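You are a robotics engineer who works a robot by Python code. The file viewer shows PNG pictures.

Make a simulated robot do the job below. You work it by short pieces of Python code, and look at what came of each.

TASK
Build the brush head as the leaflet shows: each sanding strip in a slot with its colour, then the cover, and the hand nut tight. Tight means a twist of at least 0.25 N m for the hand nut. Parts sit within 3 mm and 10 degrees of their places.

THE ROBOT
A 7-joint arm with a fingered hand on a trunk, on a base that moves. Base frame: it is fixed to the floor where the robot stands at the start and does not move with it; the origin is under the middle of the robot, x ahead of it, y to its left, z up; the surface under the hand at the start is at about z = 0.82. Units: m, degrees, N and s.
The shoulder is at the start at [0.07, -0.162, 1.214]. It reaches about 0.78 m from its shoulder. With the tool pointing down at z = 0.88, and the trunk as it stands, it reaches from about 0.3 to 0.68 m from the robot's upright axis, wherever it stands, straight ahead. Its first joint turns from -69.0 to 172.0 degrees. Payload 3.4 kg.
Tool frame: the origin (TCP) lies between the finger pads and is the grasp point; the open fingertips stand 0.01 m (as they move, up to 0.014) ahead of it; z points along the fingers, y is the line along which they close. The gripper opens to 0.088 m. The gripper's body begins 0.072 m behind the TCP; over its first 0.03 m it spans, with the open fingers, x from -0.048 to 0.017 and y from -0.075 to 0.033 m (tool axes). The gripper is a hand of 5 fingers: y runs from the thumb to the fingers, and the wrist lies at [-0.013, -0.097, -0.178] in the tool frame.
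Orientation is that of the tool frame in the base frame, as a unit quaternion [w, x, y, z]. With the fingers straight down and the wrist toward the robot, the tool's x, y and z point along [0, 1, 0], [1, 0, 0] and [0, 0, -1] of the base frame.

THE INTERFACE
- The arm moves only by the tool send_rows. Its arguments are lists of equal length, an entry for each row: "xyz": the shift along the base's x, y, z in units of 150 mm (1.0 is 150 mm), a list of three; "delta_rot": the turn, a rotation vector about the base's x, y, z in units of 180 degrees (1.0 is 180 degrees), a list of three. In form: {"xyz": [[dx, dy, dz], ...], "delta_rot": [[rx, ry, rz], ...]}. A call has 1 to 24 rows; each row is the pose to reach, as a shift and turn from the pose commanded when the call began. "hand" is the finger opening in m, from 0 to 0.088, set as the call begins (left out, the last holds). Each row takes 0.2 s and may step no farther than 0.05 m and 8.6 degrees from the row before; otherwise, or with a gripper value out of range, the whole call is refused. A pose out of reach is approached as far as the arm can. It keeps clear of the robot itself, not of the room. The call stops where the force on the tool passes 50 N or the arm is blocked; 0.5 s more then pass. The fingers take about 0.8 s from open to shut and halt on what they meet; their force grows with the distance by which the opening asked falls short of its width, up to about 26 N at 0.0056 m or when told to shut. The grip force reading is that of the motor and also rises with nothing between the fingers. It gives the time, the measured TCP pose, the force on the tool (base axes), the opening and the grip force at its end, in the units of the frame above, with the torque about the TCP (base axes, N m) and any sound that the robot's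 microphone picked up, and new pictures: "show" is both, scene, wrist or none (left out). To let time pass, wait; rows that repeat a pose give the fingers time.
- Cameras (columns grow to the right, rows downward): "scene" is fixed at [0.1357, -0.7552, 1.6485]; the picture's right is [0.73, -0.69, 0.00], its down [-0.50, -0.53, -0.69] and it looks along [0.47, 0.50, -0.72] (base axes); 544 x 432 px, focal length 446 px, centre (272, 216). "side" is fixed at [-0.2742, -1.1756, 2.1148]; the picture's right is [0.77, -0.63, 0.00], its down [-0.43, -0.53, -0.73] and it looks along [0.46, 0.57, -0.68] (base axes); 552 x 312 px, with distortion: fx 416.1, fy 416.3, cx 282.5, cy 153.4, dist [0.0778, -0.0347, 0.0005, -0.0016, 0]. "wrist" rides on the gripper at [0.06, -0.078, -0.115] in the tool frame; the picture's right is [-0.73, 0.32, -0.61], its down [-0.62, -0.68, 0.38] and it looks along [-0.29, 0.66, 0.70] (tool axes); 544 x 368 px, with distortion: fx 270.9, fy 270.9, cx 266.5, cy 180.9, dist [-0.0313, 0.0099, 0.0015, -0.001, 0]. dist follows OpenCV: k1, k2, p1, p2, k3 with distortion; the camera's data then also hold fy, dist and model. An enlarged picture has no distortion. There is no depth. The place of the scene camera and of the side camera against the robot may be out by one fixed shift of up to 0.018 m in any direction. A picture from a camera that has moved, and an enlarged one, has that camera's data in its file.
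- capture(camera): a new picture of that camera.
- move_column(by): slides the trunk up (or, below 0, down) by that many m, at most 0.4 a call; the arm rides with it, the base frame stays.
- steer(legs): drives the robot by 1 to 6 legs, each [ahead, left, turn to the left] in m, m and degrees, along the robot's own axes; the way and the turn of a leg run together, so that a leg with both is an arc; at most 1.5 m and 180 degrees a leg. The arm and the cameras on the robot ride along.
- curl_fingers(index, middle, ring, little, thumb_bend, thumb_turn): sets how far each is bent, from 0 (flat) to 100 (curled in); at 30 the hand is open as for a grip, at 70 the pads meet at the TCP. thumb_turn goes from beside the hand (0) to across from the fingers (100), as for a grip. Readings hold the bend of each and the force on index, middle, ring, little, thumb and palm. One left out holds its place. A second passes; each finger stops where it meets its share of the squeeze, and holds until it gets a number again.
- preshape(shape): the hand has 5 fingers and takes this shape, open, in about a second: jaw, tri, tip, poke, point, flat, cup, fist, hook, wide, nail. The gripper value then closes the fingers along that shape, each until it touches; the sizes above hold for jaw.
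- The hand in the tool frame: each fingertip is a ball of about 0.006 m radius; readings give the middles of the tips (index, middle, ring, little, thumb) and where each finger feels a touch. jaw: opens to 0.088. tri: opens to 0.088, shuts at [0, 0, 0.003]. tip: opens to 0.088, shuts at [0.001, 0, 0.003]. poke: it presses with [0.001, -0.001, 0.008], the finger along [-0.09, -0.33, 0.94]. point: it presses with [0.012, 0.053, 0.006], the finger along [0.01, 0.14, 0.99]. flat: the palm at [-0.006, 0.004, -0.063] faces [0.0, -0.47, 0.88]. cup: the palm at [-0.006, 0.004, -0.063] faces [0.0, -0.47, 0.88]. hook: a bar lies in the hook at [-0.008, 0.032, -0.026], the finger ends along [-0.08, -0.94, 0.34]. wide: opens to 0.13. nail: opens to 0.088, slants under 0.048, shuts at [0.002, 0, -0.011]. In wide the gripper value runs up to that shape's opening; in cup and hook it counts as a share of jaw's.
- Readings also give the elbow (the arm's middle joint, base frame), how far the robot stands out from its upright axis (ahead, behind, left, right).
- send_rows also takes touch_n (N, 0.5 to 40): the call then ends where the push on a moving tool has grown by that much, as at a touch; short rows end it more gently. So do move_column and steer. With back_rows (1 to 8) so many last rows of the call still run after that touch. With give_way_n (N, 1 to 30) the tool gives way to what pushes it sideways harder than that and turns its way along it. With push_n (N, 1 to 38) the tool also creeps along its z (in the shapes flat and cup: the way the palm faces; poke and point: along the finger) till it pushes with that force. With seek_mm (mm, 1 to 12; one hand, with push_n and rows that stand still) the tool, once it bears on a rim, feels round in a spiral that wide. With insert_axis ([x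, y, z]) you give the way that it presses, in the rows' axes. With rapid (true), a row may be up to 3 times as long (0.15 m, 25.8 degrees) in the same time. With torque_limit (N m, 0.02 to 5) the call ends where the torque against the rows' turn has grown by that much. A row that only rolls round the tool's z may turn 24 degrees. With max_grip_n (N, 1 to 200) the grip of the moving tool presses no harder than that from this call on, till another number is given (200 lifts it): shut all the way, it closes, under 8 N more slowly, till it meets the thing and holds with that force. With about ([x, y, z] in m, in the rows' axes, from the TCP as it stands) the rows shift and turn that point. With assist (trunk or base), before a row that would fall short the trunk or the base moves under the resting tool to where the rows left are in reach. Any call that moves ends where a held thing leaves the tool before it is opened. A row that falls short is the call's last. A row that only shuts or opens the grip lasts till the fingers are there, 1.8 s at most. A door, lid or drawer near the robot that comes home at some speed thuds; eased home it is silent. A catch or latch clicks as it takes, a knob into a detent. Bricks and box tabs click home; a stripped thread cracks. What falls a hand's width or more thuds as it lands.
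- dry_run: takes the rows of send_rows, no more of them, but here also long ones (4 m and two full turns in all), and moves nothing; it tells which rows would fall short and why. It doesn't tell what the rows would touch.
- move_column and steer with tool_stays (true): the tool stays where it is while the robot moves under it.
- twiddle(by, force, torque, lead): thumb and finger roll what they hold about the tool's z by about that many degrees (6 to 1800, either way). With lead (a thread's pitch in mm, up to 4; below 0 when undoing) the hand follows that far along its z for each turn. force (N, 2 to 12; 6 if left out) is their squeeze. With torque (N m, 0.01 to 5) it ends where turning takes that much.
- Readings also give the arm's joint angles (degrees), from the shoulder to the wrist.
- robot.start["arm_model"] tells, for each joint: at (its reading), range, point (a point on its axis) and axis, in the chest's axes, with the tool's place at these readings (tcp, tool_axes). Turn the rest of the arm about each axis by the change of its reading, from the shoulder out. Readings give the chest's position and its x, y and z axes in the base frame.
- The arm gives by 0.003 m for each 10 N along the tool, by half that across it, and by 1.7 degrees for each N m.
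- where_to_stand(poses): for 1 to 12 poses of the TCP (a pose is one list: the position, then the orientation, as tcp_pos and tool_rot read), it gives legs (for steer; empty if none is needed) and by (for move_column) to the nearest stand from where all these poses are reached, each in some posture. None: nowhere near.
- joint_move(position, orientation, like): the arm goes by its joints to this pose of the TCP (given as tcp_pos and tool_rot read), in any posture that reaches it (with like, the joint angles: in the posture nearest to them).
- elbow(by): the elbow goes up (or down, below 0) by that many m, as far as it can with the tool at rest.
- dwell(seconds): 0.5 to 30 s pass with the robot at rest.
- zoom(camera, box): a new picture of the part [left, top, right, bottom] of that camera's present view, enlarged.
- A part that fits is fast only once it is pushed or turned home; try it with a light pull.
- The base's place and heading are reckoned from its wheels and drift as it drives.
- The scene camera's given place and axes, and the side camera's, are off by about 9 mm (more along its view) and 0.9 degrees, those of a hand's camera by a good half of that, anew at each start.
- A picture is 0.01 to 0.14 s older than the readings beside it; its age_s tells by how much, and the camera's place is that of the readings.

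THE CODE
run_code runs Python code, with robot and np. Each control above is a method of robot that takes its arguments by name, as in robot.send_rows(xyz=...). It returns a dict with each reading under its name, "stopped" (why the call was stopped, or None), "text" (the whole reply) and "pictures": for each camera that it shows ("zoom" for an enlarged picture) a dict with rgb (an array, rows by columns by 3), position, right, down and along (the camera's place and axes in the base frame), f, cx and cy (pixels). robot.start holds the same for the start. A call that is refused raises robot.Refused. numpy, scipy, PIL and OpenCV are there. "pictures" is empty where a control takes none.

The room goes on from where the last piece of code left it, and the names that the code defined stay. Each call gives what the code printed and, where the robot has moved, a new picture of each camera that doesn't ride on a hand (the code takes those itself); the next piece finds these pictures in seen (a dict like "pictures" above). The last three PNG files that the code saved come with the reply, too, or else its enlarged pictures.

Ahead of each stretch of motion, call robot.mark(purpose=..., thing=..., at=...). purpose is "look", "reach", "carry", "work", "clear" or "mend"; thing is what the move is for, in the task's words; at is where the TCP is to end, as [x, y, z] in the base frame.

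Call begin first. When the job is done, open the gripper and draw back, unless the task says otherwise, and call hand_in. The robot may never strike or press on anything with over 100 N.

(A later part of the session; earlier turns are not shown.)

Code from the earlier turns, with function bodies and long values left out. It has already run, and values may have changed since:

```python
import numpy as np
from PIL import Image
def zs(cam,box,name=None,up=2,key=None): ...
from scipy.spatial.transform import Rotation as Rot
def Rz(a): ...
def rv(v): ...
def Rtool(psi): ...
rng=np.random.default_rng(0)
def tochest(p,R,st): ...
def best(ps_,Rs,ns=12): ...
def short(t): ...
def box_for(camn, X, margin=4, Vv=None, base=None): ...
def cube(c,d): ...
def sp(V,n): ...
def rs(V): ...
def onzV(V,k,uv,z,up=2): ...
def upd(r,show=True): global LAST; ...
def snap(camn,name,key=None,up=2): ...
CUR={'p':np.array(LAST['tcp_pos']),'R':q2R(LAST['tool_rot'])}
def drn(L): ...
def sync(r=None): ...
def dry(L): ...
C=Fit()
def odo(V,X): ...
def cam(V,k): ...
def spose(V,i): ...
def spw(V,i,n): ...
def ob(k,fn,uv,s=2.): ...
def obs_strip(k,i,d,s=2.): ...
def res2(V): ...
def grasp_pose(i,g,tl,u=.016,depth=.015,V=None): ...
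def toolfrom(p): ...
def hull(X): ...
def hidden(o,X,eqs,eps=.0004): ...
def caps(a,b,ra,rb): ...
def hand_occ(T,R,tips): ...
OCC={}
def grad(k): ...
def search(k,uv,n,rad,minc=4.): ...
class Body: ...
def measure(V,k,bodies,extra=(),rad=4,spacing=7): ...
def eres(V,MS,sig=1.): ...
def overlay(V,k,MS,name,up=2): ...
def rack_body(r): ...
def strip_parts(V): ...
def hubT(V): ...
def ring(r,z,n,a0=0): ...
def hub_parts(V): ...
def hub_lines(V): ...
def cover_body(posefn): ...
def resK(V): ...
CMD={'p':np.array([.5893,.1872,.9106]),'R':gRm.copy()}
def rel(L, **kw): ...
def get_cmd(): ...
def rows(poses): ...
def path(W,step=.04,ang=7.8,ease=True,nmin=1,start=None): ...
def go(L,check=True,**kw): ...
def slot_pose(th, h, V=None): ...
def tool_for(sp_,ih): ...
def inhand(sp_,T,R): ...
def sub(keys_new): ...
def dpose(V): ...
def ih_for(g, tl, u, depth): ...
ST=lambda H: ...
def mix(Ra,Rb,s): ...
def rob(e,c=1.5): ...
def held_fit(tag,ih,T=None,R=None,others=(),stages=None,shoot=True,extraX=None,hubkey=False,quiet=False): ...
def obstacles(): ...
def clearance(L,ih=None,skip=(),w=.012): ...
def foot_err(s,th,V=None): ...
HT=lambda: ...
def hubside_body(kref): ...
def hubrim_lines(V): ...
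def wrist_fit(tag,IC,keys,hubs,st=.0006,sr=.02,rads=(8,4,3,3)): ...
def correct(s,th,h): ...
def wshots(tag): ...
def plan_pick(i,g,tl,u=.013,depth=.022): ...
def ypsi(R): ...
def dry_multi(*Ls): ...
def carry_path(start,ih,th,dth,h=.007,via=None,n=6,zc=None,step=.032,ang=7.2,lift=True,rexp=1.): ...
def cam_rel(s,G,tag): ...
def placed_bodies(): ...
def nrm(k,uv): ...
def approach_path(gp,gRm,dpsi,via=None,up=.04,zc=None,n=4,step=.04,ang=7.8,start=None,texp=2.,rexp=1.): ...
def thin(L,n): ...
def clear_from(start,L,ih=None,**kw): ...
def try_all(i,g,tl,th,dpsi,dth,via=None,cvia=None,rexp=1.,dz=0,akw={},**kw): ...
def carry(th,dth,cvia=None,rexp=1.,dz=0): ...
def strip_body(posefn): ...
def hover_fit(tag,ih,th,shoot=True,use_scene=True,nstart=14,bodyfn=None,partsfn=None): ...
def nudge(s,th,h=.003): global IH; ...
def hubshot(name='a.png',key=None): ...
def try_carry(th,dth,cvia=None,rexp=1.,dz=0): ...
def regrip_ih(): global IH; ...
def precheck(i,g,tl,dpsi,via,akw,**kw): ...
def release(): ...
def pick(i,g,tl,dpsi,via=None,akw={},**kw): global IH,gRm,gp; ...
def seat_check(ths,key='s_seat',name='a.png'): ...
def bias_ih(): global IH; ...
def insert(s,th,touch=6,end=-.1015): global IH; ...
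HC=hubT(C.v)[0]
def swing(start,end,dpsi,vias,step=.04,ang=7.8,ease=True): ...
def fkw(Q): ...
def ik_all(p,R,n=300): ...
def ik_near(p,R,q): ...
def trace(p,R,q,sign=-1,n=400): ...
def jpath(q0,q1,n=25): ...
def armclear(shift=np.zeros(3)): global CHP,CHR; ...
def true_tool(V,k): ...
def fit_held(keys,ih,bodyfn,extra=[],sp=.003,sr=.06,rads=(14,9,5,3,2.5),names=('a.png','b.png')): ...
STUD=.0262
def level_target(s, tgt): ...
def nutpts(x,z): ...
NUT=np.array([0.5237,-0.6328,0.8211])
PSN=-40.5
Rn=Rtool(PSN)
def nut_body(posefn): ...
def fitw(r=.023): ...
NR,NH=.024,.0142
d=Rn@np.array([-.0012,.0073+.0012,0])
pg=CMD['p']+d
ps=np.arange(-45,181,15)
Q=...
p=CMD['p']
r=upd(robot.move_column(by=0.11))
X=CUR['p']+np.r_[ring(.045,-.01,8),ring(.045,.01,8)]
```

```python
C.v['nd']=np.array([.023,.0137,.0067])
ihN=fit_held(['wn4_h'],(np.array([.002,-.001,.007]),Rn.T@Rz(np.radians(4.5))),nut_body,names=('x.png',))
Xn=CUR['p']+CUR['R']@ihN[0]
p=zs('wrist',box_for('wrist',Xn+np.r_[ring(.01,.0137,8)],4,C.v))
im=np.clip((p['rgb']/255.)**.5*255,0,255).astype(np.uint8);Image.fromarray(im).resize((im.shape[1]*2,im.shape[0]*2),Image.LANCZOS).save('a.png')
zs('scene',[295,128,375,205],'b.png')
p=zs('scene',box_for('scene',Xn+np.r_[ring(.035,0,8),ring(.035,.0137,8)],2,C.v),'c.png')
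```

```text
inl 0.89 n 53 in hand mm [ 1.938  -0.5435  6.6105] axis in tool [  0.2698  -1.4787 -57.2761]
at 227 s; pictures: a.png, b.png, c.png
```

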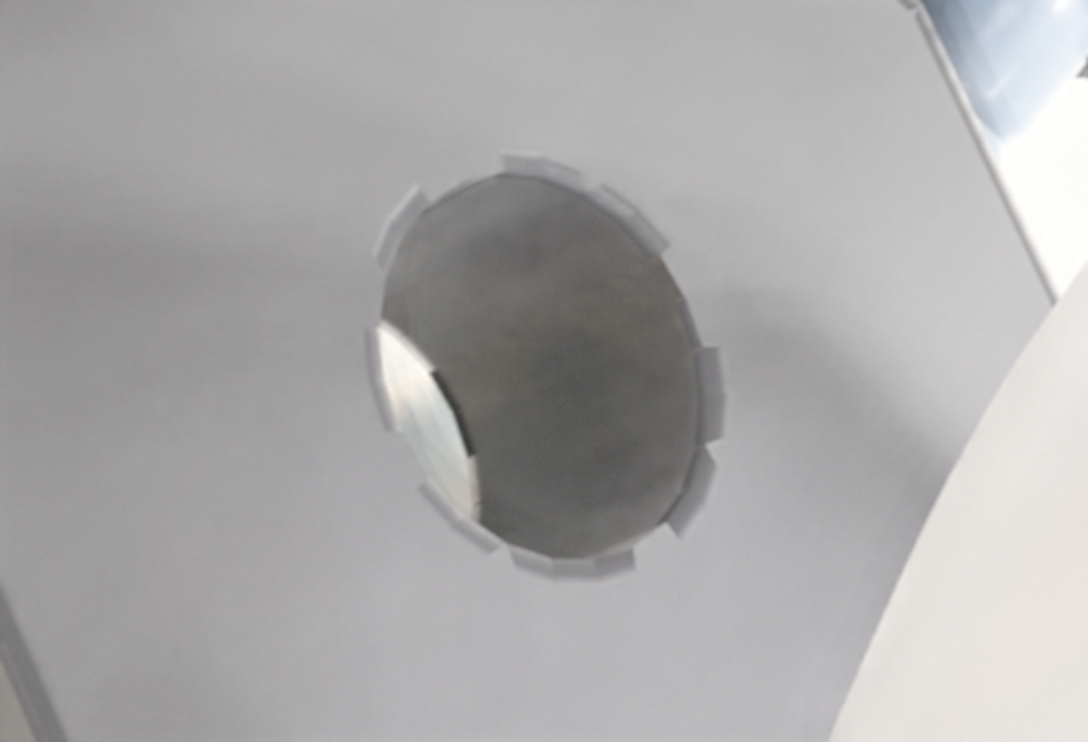

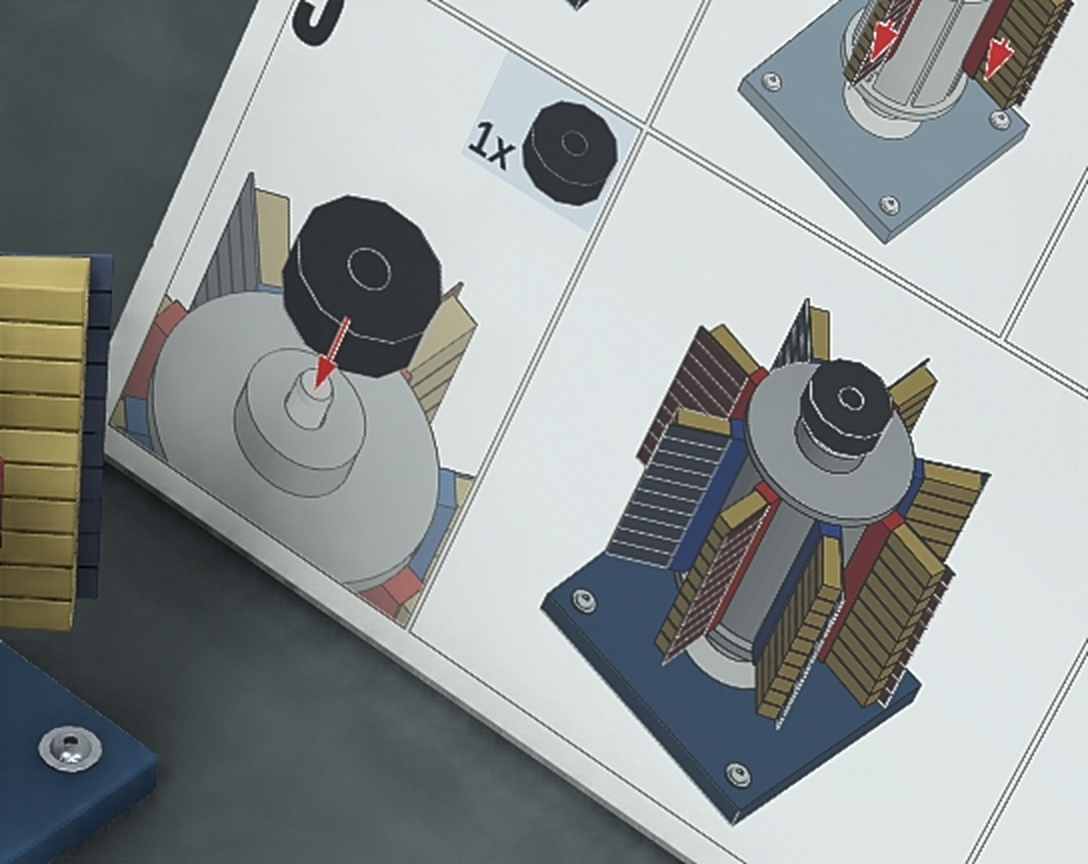

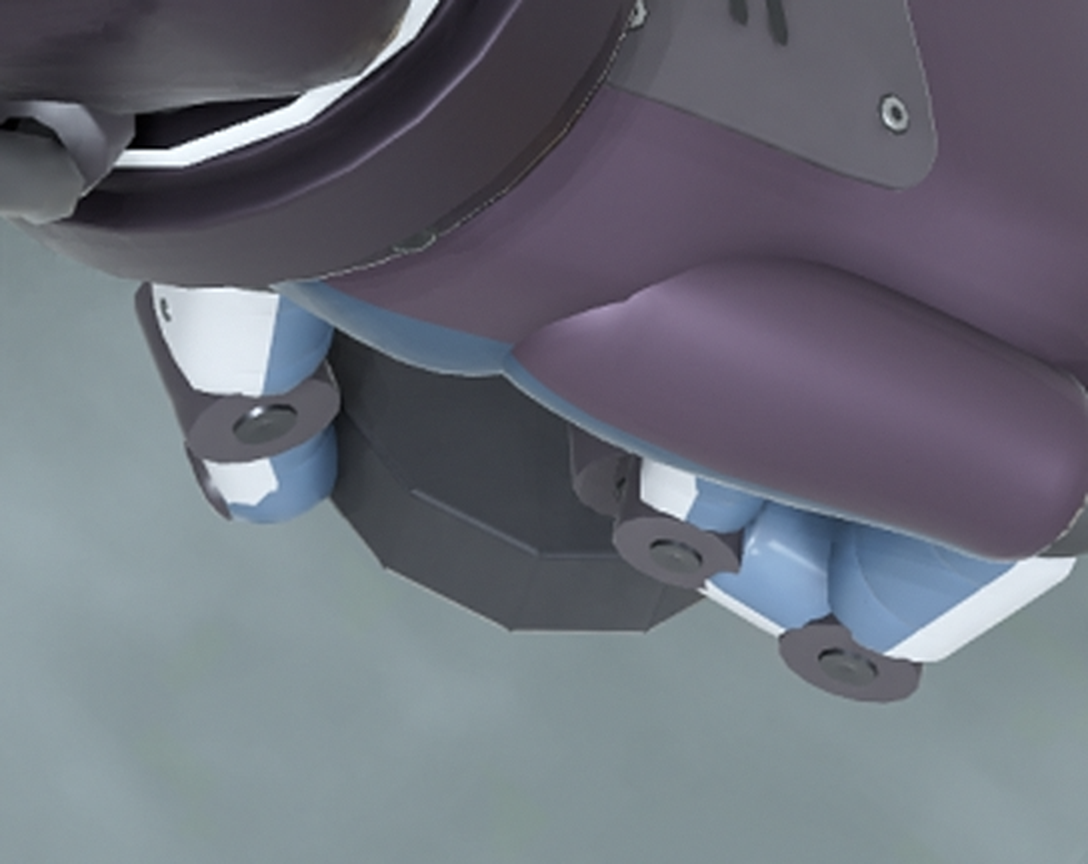

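```python
COL=.0047
def nutT(psi,z): R=Rtool(psi);return HC+[0,0,z]-R@ihN[0],R   # z: height of the rim's underside above the hub top
zh=STUD+COL+.008
def carry(psi0):
    Th,Rh=nutT(psi0,zh)
    return swing((CMD['p'],CMD['R']),(Th,Rh),psi0-PSN,[(0.56,-0.47,1.02,.3),(0.625,-0.25,1.048,.75),(Th[0]-.004,Th[1]-.014,1.036,.98)])
for psi0 in (75,90,105,120,135,150):
    L=carry(psi0)
    T2=[nutT(a,STUD+COL-.003) for a in np.linspace(psi0,-15,9)]
    d=robot.dry_run(**rows(thin(L,15)+T2))
    print(psi0,len(L),dry(L),'| with turn:',short(d['text'].split('\nfingertips')[0])[:300])
print(d['text'])
```

```text
75 17 OK | with turn: OK
90 18 OK | with turn: OK
105 20 OK | with turn: OK
120 22 OK | with turn: OK
135 24 OK | with turn: OK
150 26 r23,24:j6,7:147.0 | with turn: r15,16,17:j6,7:145.0
would fall short: row 15, 16, 17 (row 15: joint 6, 7 at its end (1 is at the shoulder); short by 0.017 m and 145.0 degrees; another posture of the arm reaches the last pose; with assist the robot looks for a place from which the rows are in reach)
fingertips at the last pose, as now bent (base frame): [[0.689, -0.13, 1.007], [0.682, -0.143, 1.008], [0.653, -0.15, 1.065], [0.649, -0.158, 1.07], [0.638, -0.124, 1.008]]
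at 227 s; pictures: scene, side
```

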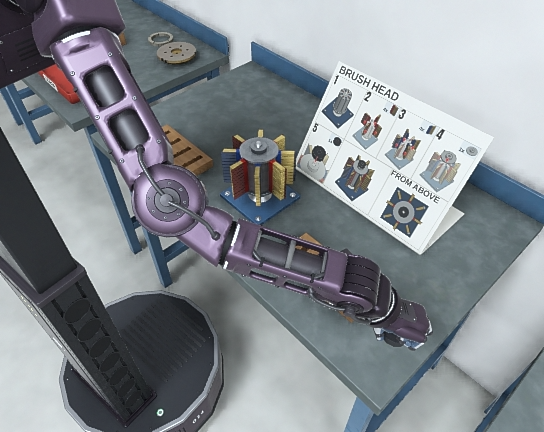

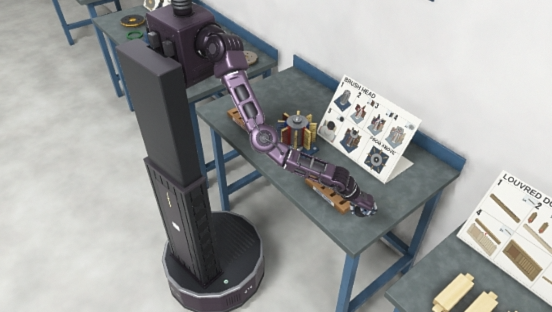

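```python
L=carry(120)
r=go(L)
print(r['fingertips'],r.get('touch'),r['chest position'],r['elbow'],r.get("joints allow a turn about the tool's z of"),armclear())
X=np.r_[HC+ring(.05,0,8),HC+ring(.035,.06,8)]
zs('wrist',box_for('wrist',X,12,C.v),'a.png',key='wn5_h');zs('scene',box_for('scene',X,4,C.v),'b.png',key='s_n5')
```

```text
t 233.0 stop None tcp [0.6639, -0.1263, 1.0202] q [0.0, -0.259, 0.966, 0.001] F [-0.3, 0.7, -0.7] T [-0.02, 0.02, 0.02] w 0.0349 g 12.0 ff [6.8, 5.5, 0.1, 0.0, 10.7, 0.1] J [32.3, 48.0, -48.9, 85.3, 93.3, -79.5, -92.1]
[[0.0068, 0.024, 0.0037], [-0.0069, 0.021, 0.003], [-0.0213, -0.004, -0.055], [-0.0308, -0.0044, -0.0588], [-0.0005, -0.0249, 0.0017]] [[0.006, 0.0206, 0.0038], [-0.0059, 0.0178, 0.003], None, None, [0.0004, -0.0218, 0.0021]] [0.2459, 0.0144, 1.4378] [0.4967, -0.3266, 1.2581] [130.0, -130.0] (214, 224)
at 233 s; pictures: scene, side, a.png, b.png
```

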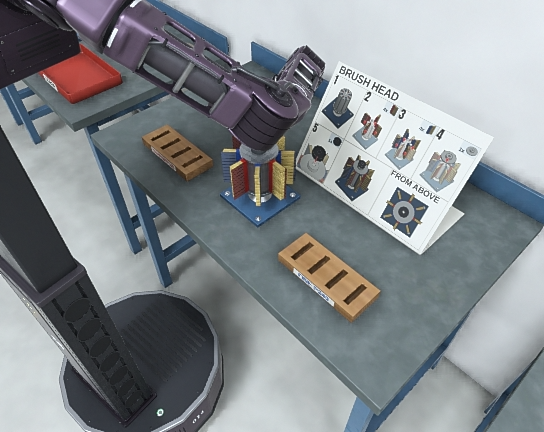

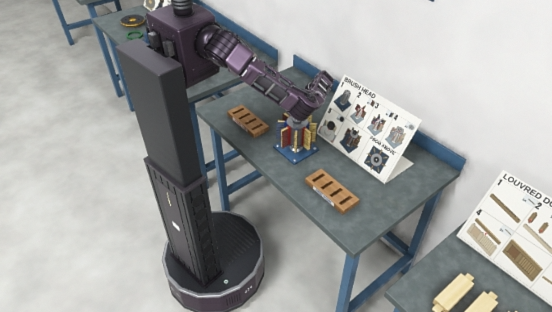

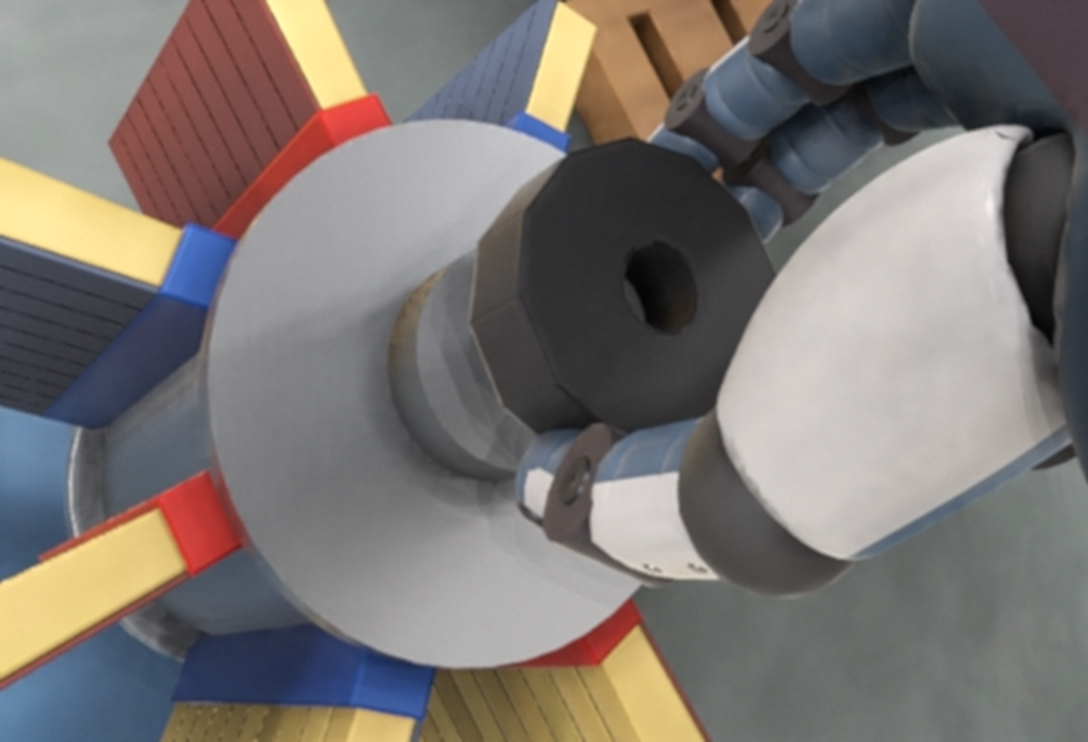

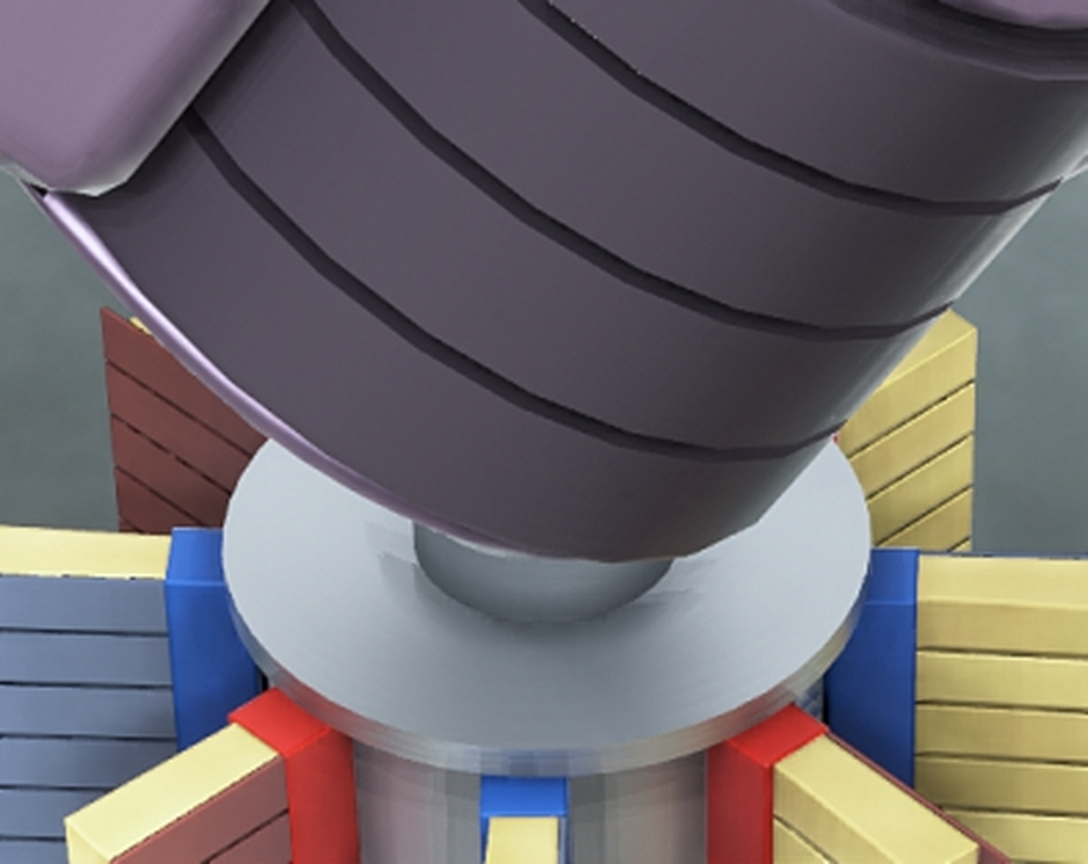

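```python
def nut_body(posefn):
    def parts(V):
        t,R=posefn(V);r,h,rh=V['nd'];return [t+np.r_[ring(r,0,12),ring(r,h,12)]@R.T]
    def lines(V):
        t,R=posefn(V);r,h,rh=V['nd'];return t+np.r_[ring(rh,h,24)]@R.T,[(i,(i+1)%24) for i in range(24)]
    return Body(parts,[0],lines=lines)
def nut_fit(tag,s0,shoot=True,use_scene=False,nstart=10,yaws=None,sp=.003):
    T,R=CUR['p'],CUR['R'];kw,ks,ek=f'w{tag}_h',f's_{tag}','ew'+tag
    if shoot:
        X=np.r_[HC+ring(.05,0,8),HC+ring(.035,.06,8)]
        zs('wrist',box_for('wrist',X,12,C.v),key=kw);zs('scene',box_for('scene',X,4,C.v),key=ks)
    OCC[kw]=OCC[ks]=hand_occ(T,R,LAST['fingertips'])
    t0_,R0_=s0
    fn=lambda V:(V['hp'],rv(V['hr'])@R0_)
    B=nut_body(fn);CV=cover_body(lambda V:(HC,np.eye(3)));Bo=Body(B.parts,[]);Co=Body(CV.parts,[]);HS=hubside_body(kw);pb=placed_bodies()
    G=sub({'hp':(t0_,sp),'hr':([0,0,0],[.02,.02,.2]),ek:(np.zeros(6),[.002]*3+[.003]*3)})
    for rad in(14,8,4,3):
        MH=measure(G.v,kw,[CV,HS,Bo]+pb,rad=rad,spacing=7);G.solve(lambda V:rob(eres(V,MH),max(1,rad/3))/2,keys=[ek],loss='linear',nfev=8)
    eh=eres(G.v,MH);kk=[kw,ks] if use_scene else [kw];res=[]
    for n in range(nstart):
        G.v['hp']=t0_+(rng.normal(0,.0015,3) if n else 0);G.v['hr']=np.r_[rng.normal(0,.01,2),rng.normal(0,.04) if yaws is None else rng.uniform(-.26,.26)] if n else np.zeros(3)
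        for rad in(14,9,5,3):
            MS=[m for k in kk for m in measure(G.v,k,[B],rad=rad,spacing=8)]
            G.solve(lambda V:rob(eres(V,MS),max(1,rad/3))/2,keys=['hp','hr'],loss='linear',nfev=4)
        e=eres(G.v,MS);w=np.concatenate([m['w'] for m in MS]);res.append(((w*w*np.exp(-(e/w)**2/2)).sum(),G.v['hp'].copy(),G.v['hr'].copy()))
    res.sort(key=lambda x:-x[0]);G.v['hp'],G.v['hr']=res[0][1:]
    for rad in(3,2.5):
        MS=[m for k in kk for m in measure(G.v,k,[B,CV]+([HS] if k==kw else [])+pb,rad=rad,spacing=6)]
        G.solve(lambda V:rob(eres(V,MS),1)/2,keys=list(G.pr),loss='linear',nfev=8)
    for k,n in zip((kw,ks),('a.png','b.png')): overlay(G.v,k,MS,n)
    s=fn(G.v);Tt,Rt=true_tool(G.v,kw)
    print('scores',[round(x[0]) for x in res],'cover inl',round(np.mean(np.abs(eh)<1),2),'ew',G.v[ek])
    print('nut rim underside - HC mm',(s[0]-HC)*1000,'tilt deg',np.degrees(s[1][:2,2]),'yaw',round(np.degrees(np.arctan2(s[1][1,0],s[1][0,0]))%30,1),'in hand',Rt.T@(s[0]-Tt)*1000)
    return s,G
sN,G=nut_fit('n5',(CUR['p']+CUR['R']@ihN[0],CUR['R']@ihN[1]),shoot=False)
zs('side',[270,95,330,140],'c.png')
```

```text
scores [38, 38, 38, 38, 38, 38, 38, 38, 37, 37] cover inl 0.93 ew [ 0.0006  0.0009  0.0012  0.0006 -0.0003 -0.0002]
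nut rim underside - HC mm [-0.3127  2.6467 37.2509] tilt deg [ 0.5176 -1.0054] yaw 11.2 in hand [3.365  1.0816 7.5875]
at 233 s; pictures: a.png, b.png, c.png
```

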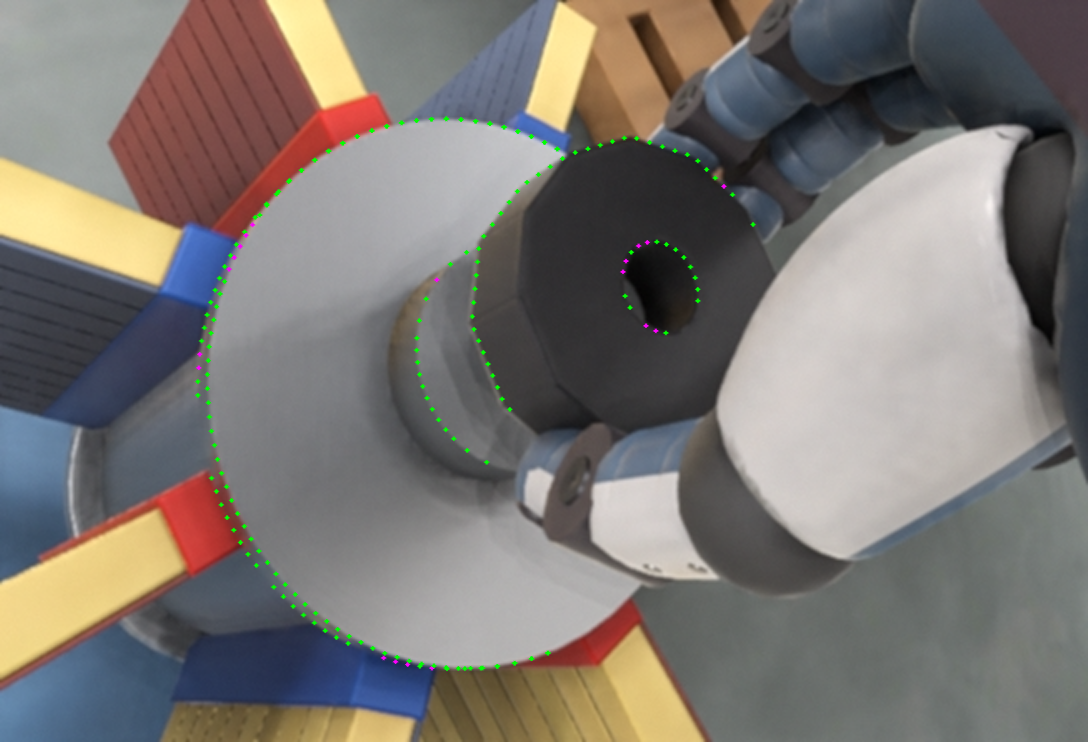

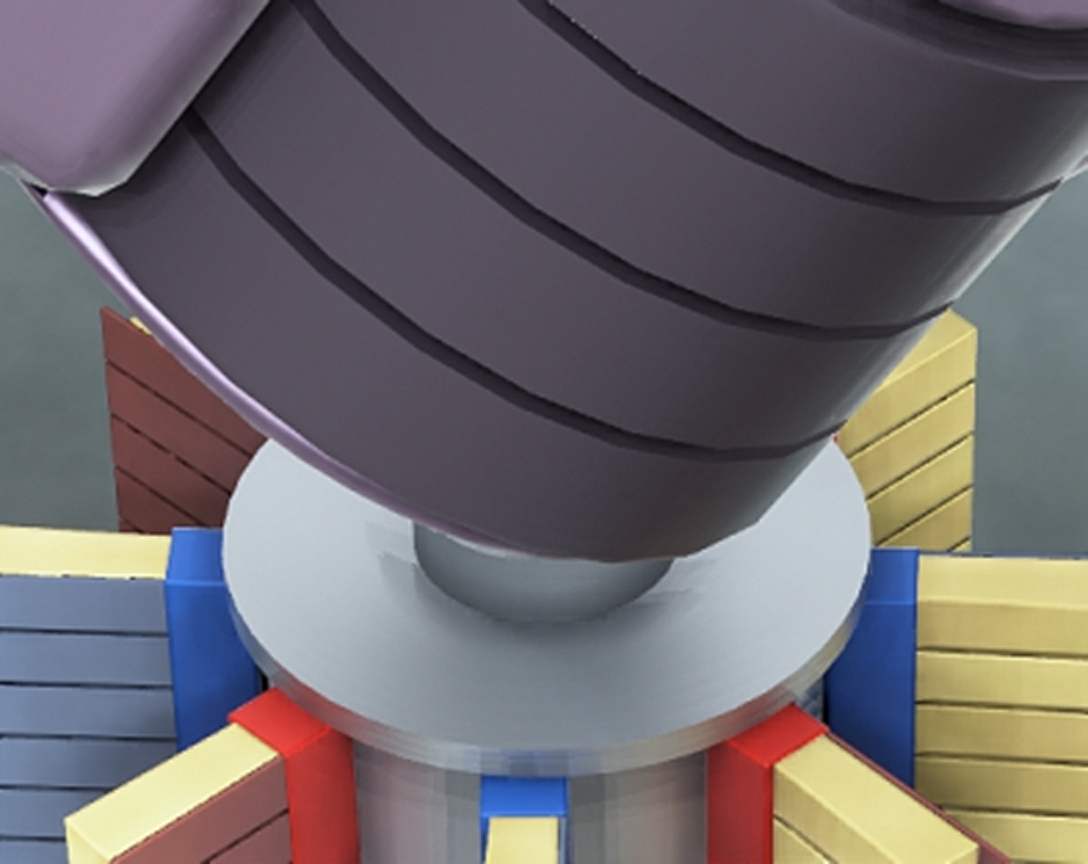

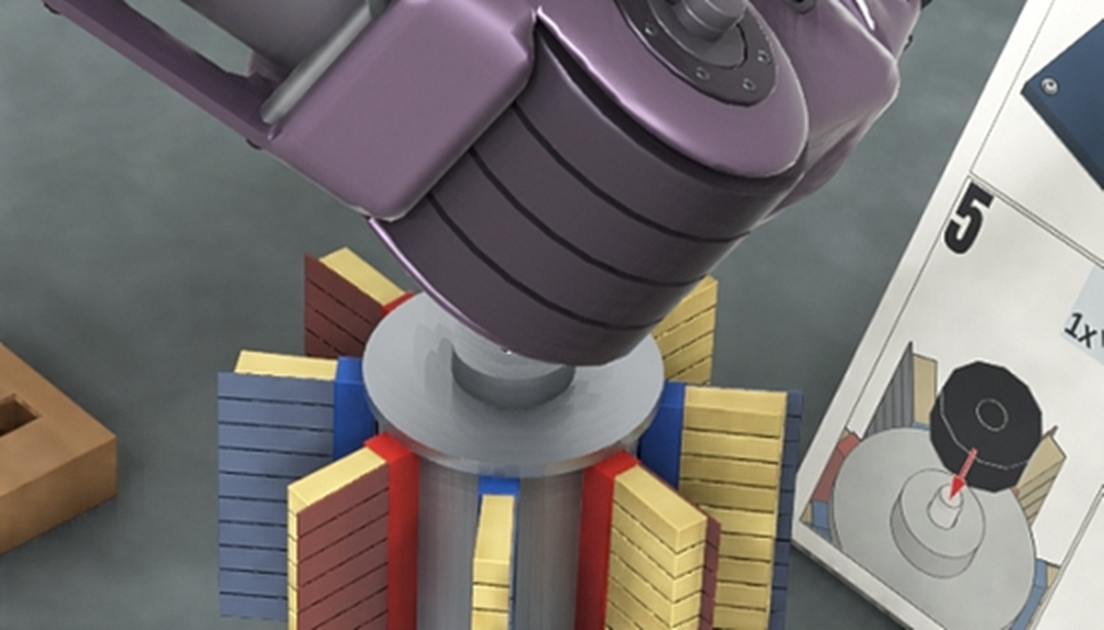

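```python
p0,R0=level_target(sN,HC)
zz=[.0355,.034,.0325,.031,.0295,.028,.0265,.025,.0235,.022,.0205,.019]
L=[(p0+[0,0,z],R0) for z in zz]
print(p0,dry(L))
T_b,R_b=CUR['p'].copy(),CUR['R'].copy()
r=go(L,touch_n=3.5)
print(r['fingertips'],r.get('touch'),'rim height (cmd)',(CMD['p']-p0)*1000, r.get('sound'))
ih_=inhand(sN,T_b,R_b)
sN2,G=nut_fit('n6',(CUR['p']+CUR['R']@ih_[0],CUR['R']@ih_[1]))
```

```text
[ 0.6647 -0.1303  0.9847] OK
t 235.2 stop stopped in row 9: the force on the tool changed by as much as was asked; the commanded pose now lies on the row's line, as far along as the tool got tcp [0.6654, -0.1285, 1.0131] q [0.003, -0.259, 0.966, -0.006] F [-0.2, 0.2, 0.0] T [-0.01, 0.05, 0.03] w 0.0349 g 12.5 ff [6.9, 5.6, 0.0, 0.1, 11.1, 0.0] J [38.9, 50.8, -62.0, 84.2, 98.7, -71.8, -93.8]

cmd [ 0.664  -0.1301  1.0127]
[[0.0068, 0.024, 0.0037], [-0.0069, 0.021, 0.003], [-0.0213, -0.004, -0.055], [-0.0308, -0.0044, -0.0588], [-0.0005, -0.0249, 0.0017]] [[0.0062, 0.0213, 0.0029], [-0.0067, 0.0178, 0.003], None, None, [0.0011, -0.0221, 0.0017]] rim height (cmd) [-0.7009  0.1944 27.9883] None
scores [38, 38, 38, 38, 38, 38, 38, 38, 38, 38] cover inl 0.91 ew [ 0.0011  0.0005  0.0002  0.0003 -0.0002 -0.0003]
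nut rim underside - HC mm [ 0.1957  0.4434 30.0356] tilt deg [ 0.0048 -0.0105] yaw 11.1 in hand [3.2029 0.9237 7.2869]
at 235 s; pictures: scene, side, a.png, b.png
```

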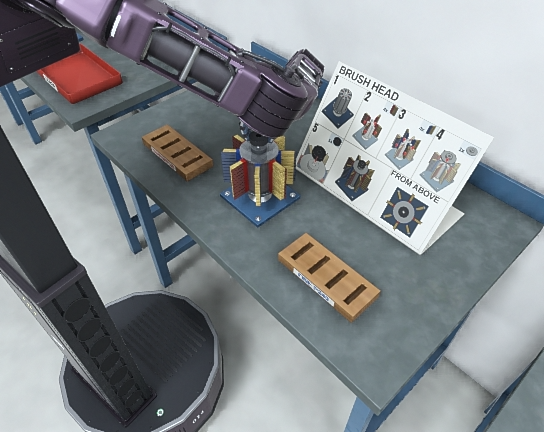

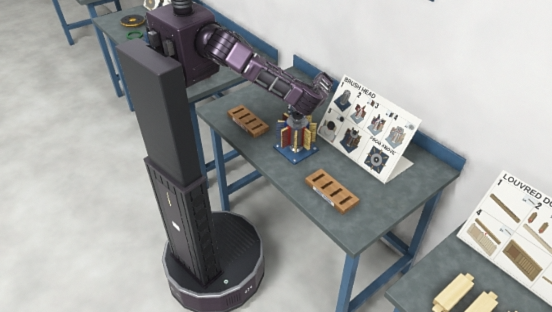

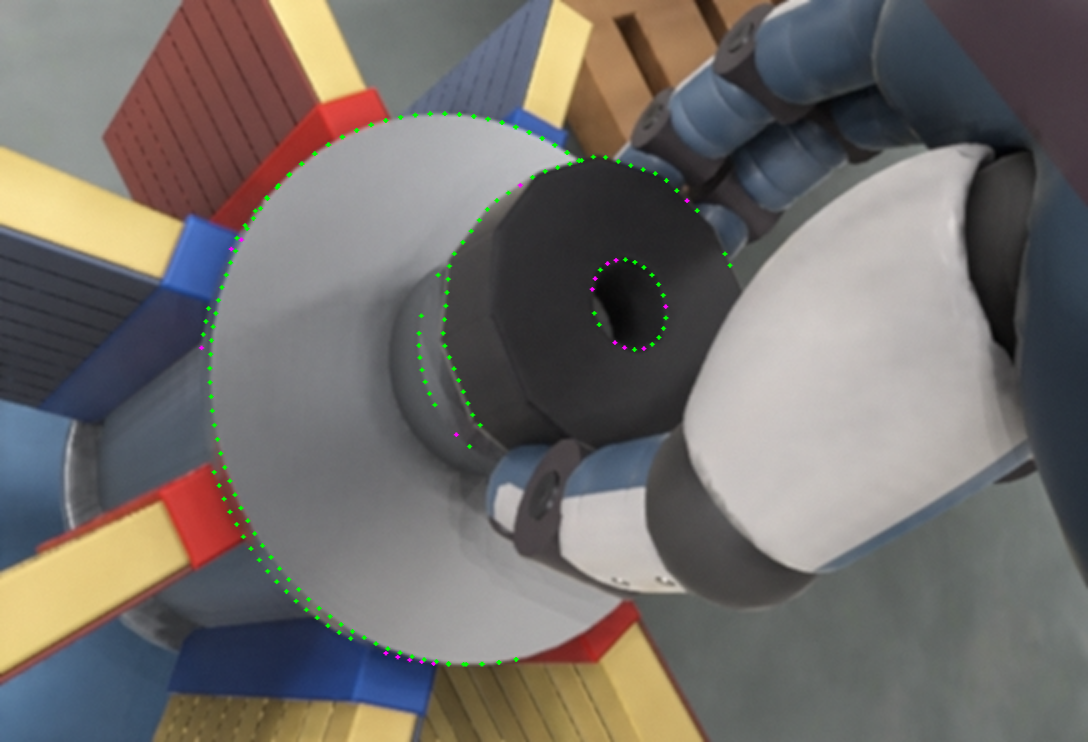

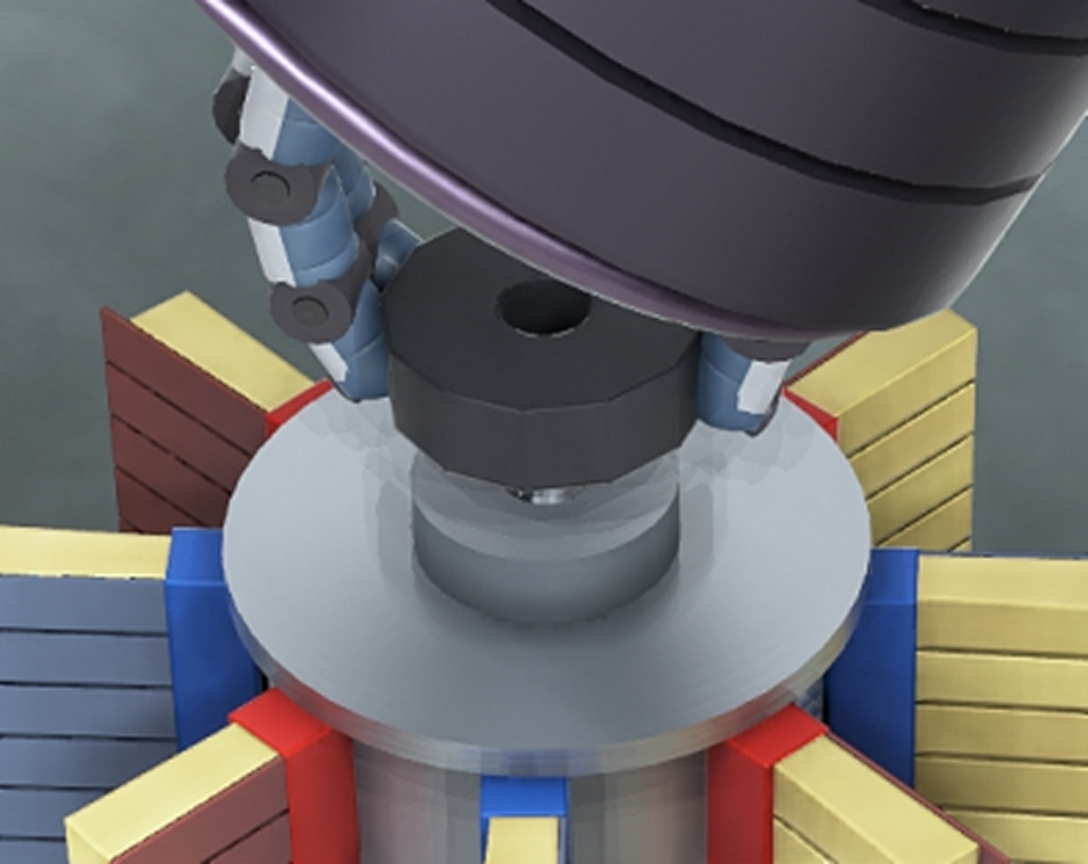

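```python
sN2,G=nut_fit('n6',sN2,shoot=False,use_scene=True,nstart=3)
AX=CMD['p']+CMD['R']@np.array([.0033,.0002,.007]);print('axis in commanded frame',AX)
def turn_rows(deg,n,lead=.00175,dz=0.):
    p,R=CMD['p'],CMD['R'];w=np.ones(n);w[0]=.6;w[-1]=.5;f=np.cumsum(w)/w.sum()
    return [(AX+Rz(np.radians(-deg*a))@(p-AX)-[0,0,lead*deg*a/360+dz*min(1,3*a)],Rz(np.radians(-deg*a))@R) for a in f]
L=turn_rows(120,16,dz=.0007);print(dry(L))
robot.mark(purpose='work',thing='hand nut',at=[float(a) for a in L[-1][0]])
r=go(L,torque_limit=.3)
print(r['text'][:900])
sN3,G=nut_fit('n7',(sN2[0]-[0,0,.0006],Rz(np.radians(-120))@sN2[1]),use_scene=True,yaws=1)
```

```text
scores [66, 66, 66] cover inl 0.92 ew [ 0.0013  0.0003  0.0001  0.001   0.0007 -0.0003]
nut rim underside - HC mm [ 0.4739 -1.0129 31.6264] tilt deg [0.2561 1.154 ] yaw 11.2 in hand [ 3.7083 -0.4692  5.6578]
axis in commanded frame [ 0.6611 -0.1316  1.0057]
OK
t 238.8 stop None tcp [0.6608, -0.1346, 1.0101] q [-0.009, 0.706, 0.708, -0.003] F [-0.2, 1.2, -2.6] T [0.01, -0.06, 0.05] w 0.0346 g 12.4 ff [7.5, 5.1, 0.0, 0.0, 10.5, 0.1] J [0.5, 46.8, -34.1, 119.5, 7.7, -67.8, 58.1]
time_s: 238.8
tcp_pos: [0.6608, -0.1346, 1.0101]
tool_rot: [-0.009, 0.706, 0.708, -0.003]
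contact_force: [-0.2, 1.2, -2.6]
wrist_torque: [0.01, -0.06, 0.05]
gripper_width: 0.0346
grip_force: 12.4
shape: tri
bend: [53.0, 56.0, 100.0, 100.0, 55.0, 100.0]
finger forces: [7.5, 5.1, 0.0, 0.0, 10.5, 0.1]
fingertips: [[0.0077, 0.0248, 0.0036], [-0.0069, 0.021, 0.003], [-0.0213, -0.004, -0.055], [-0.0308, -0.0044, -0.0588], [-0.0005, -0.0249, 0.0017]]
touch: [[0.0074, 0.0219, 0.0029], [-0.0047, 0.0175, 0.0036], -, -, [0.0012, -0.0206, 0.0019]]
joint angles: [0.5, 46.8, -34.1, 119.5, 7.7, -67.8, 58.1]
elbow: [0.392, -0.343, 1.2131]
joints allow a turn about the tool's z of: [10.0, -250.0]
trunk travel left (down, up): [-0.926, 0.014]
robot x, y, heading: [0.2424, 0.0135, 7.8]
stands out: [0.443, 0.261, 0.261, 0.454]
chest position: [0.2456, 0.015, 1.4397]
chest axes: [[0.9902, 0.1399, -0.0004], [
scores [65, 64, 64, 63, 63, 63, 63, 63, 63, 63] cover inl 0.91 ew [ 0.0022  0.0012  0.001  -0.0006 -0.0001  0.0005]
nut rim underside - HC mm [-0.5668  0.4678 29.0498] tilt deg [ 1.6907 -0.3504] yaw 10.6 in hand [ 4.6929 -0.3111  5.8991]
at 239 s; pictures: scene, side, a.png, b.png
```

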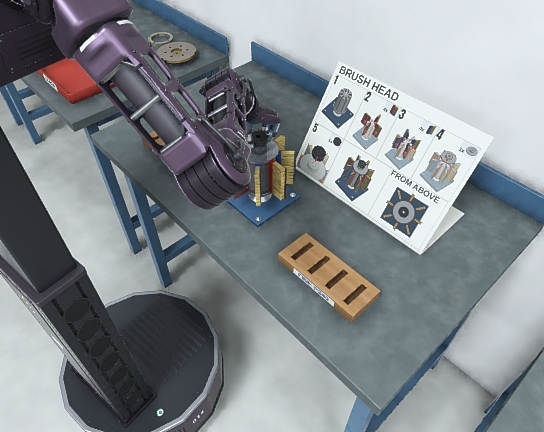

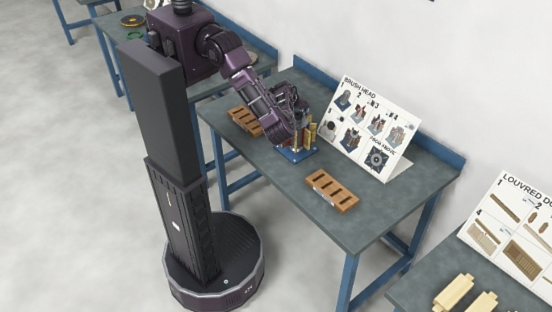

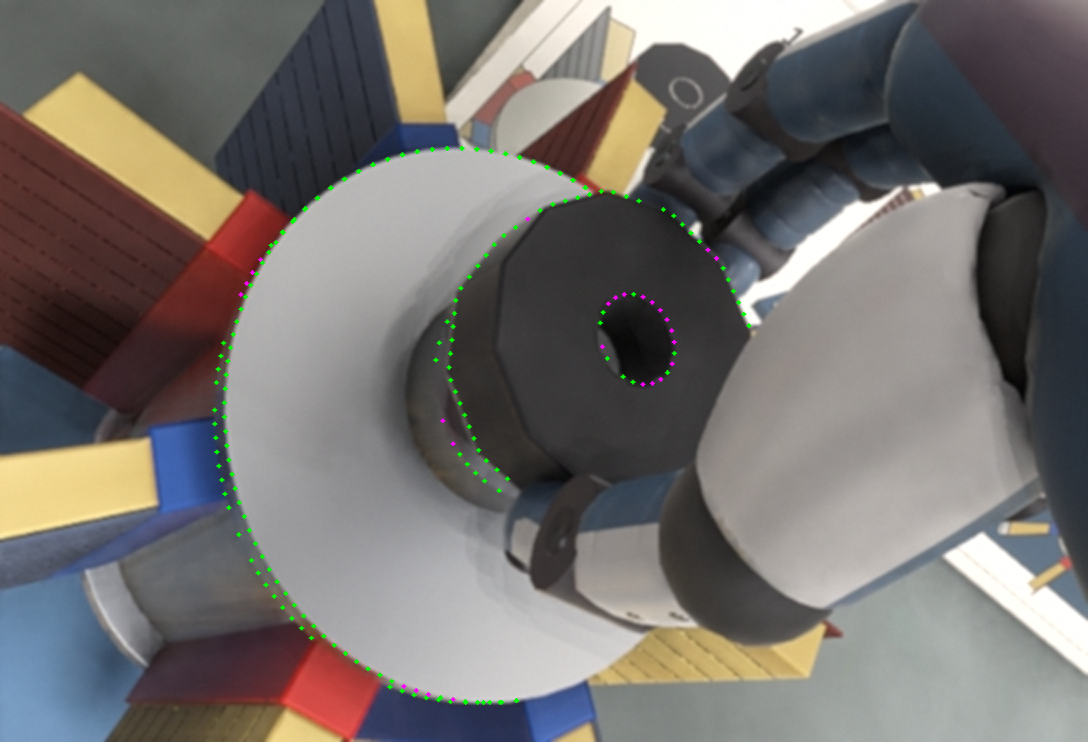

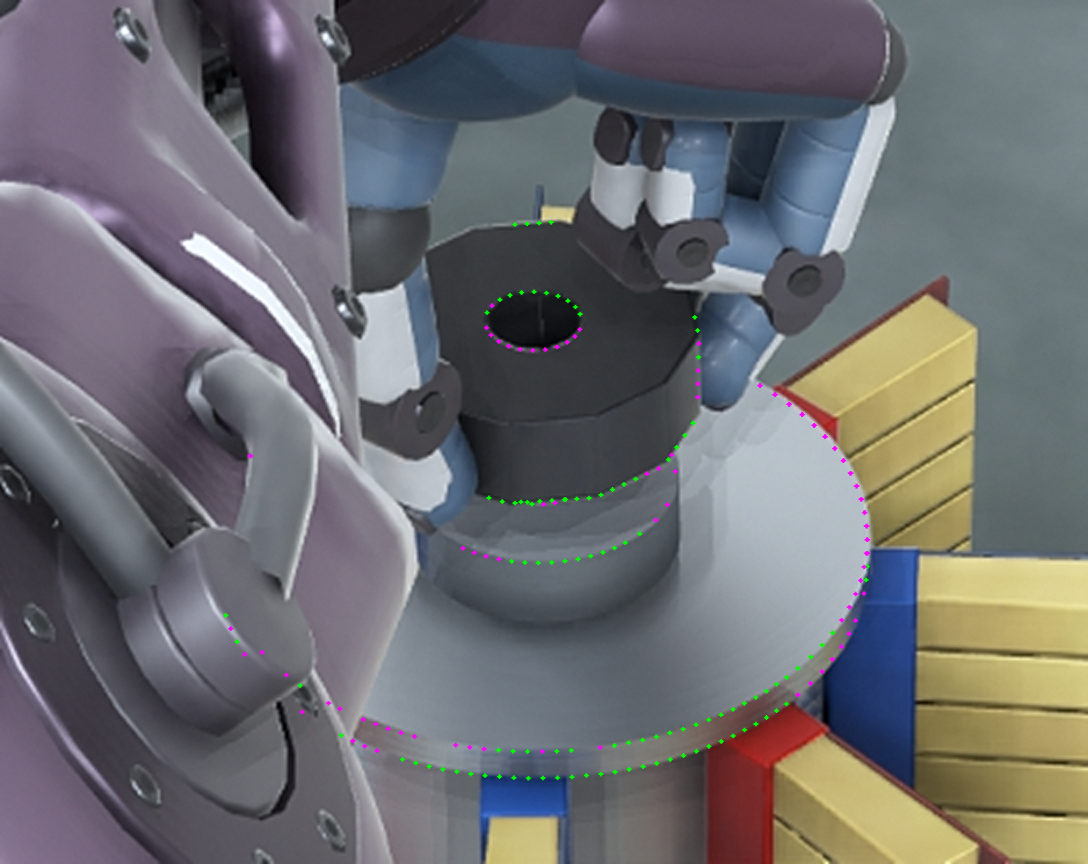

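```python
AXc=np.array([0.661,-0.131]);ZOFF=CMD['p'][2]-(HC[2]+.02905+.0059);print('cmd z offset',ZOFF)
def overnut(psi,z,ih=(.0005,-.0005)): R=Rtool(psi);return np.r_[AXc,HC[2]+ZOFF+z]-R@np.array([ih[0],ih[1],0]),R
up=overnut(45,.029+.0137+.017)
robot.mark(purpose='reach',thing='hand nut',at=[float(a) for a in overnut(45,.029+.0105)[0]])
r=go([(CMD['p'],CMD['R'])],hand=0.058,check=False)
print(r.get('touch'))
L=path([up]);print(len(L),dry(L))
r=go(L)
r=upd(robot.preshape(shape='tip'));sync();print(r['fingertips'],r['bend'],r["joints allow a turn about the tool's z of"])
sN4,G=nut_fit('n8',sN3,use_scene=True,yaws=1)
```

```text
cmd z offset 4.9680298846555004e-05
t 240.1 stop None tcp [0.6603, -0.1349, 1.0101] q [-0.009, 0.706, 0.708, -0.004] F [-1.0, 0.0, -0.2] T [0.0, 0.02, -0.01] w 0.0593 g 0.0 ff [0.1, 0.0, 0.0, 0.0, 0.0, 0.1] J [0.6, 46.7, -34.1, 119.5, 7.8, -67.9, 58.0]
None
7 OK
t 241.9 stop None tcp [0.6638, -0.1323, 1.0368] q [-0.002, 0.384, 0.923, -0.01] F [0.7, -0.5, 0.3] T [-0.05, 0.0, -0.02] w 0.0593 g 0.2 ff [0.1, 0.0, 0.0, 0.1, 0.0, 0.0] J [16.0, 63.5, -48.2, 115.3, 45.9, -41.4, 11.6]
t 242.8 stop None tcp [0.6636, -0.1324, 1.0368] q [-0.002, 0.385, 0.923, -0.01] F [0.5, -0.8, -0.4] T [0.0, -0.02, -0.02] w 0.0834 g 0.0 ff [0.0, 0.1, 0.0, 0.0, 0.1, 0.0] J [15.9, 63.5, -48.2, 115.3, 45.8, -41.4, 11.7]
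Traceback (most recent call last):
  File "code121", line 9, in <module>
    r=upd(robot.preshape(shape='tip'));sync();print(r['fingertips'],r['bend'],r["joints allow a turn about the tool's z of"])
                                                                              ~^^^^^^^^^^^^^^^^^^^^^^^^^^^^^^^^^^^^^^^^^^^^^
KeyError: "joints allow a turn about the tool's z of"
at 243 s; pictures: scene, side
```

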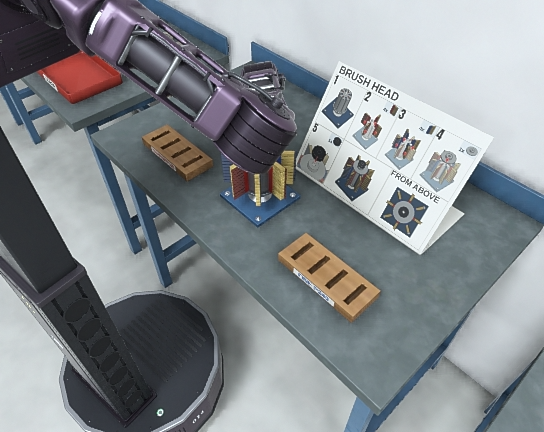

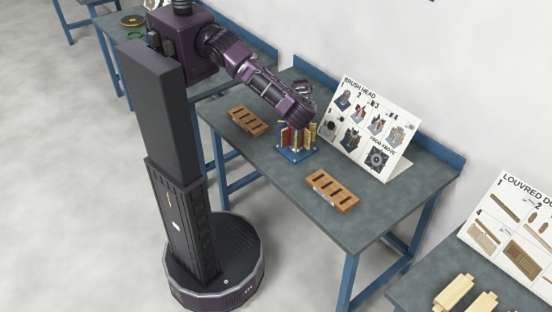

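```python
print(r['fingertips'],r['bend'],CMD['p'],get_cmd(),np.degrees(Rot.from_matrix(CUR['R']@CMD['R'].T).as_rotvec()))
sN4,G=nut_fit('n8',sN3,use_scene=False,yaws=1)
print(np.array(Rot.from_matrix(CMD['R']).as_quat()))
```

```text
[[0.0017, 0.049, 0.0022], [-0.0078, -0.0028, -0.0364], [-0.0212, -0.0058, -0.0473], [-0.0315, -0.007, -0.0526], [0.0004, -0.0501, 0.0008]] [31.0, 90.0, 95.0, 96.0, 33.0, 98.0] [ 0.6617 -0.131   1.0362] [ 0.6625 -0.1308  1.0357] [-0.9709  0.6502 -0.2838]
scores [63, 62, 62, 62, 62, 62, 62, 62, 60, 58] cover inl 0.91 ew [-0.0001  0.002   0.0009  0.0009  0.0001  0.0004]
nut rim underside - HC mm [ 0.2707  0.7733 27.4736] tilt deg [ 1.2457 -0.2303] yaw 10.2 in hand [ 2.8009  1.467  32.6748]
[0.3827 0.9239 0.     0.    ]
at 243 s; pictures: scene, side, a.png, b.png
```

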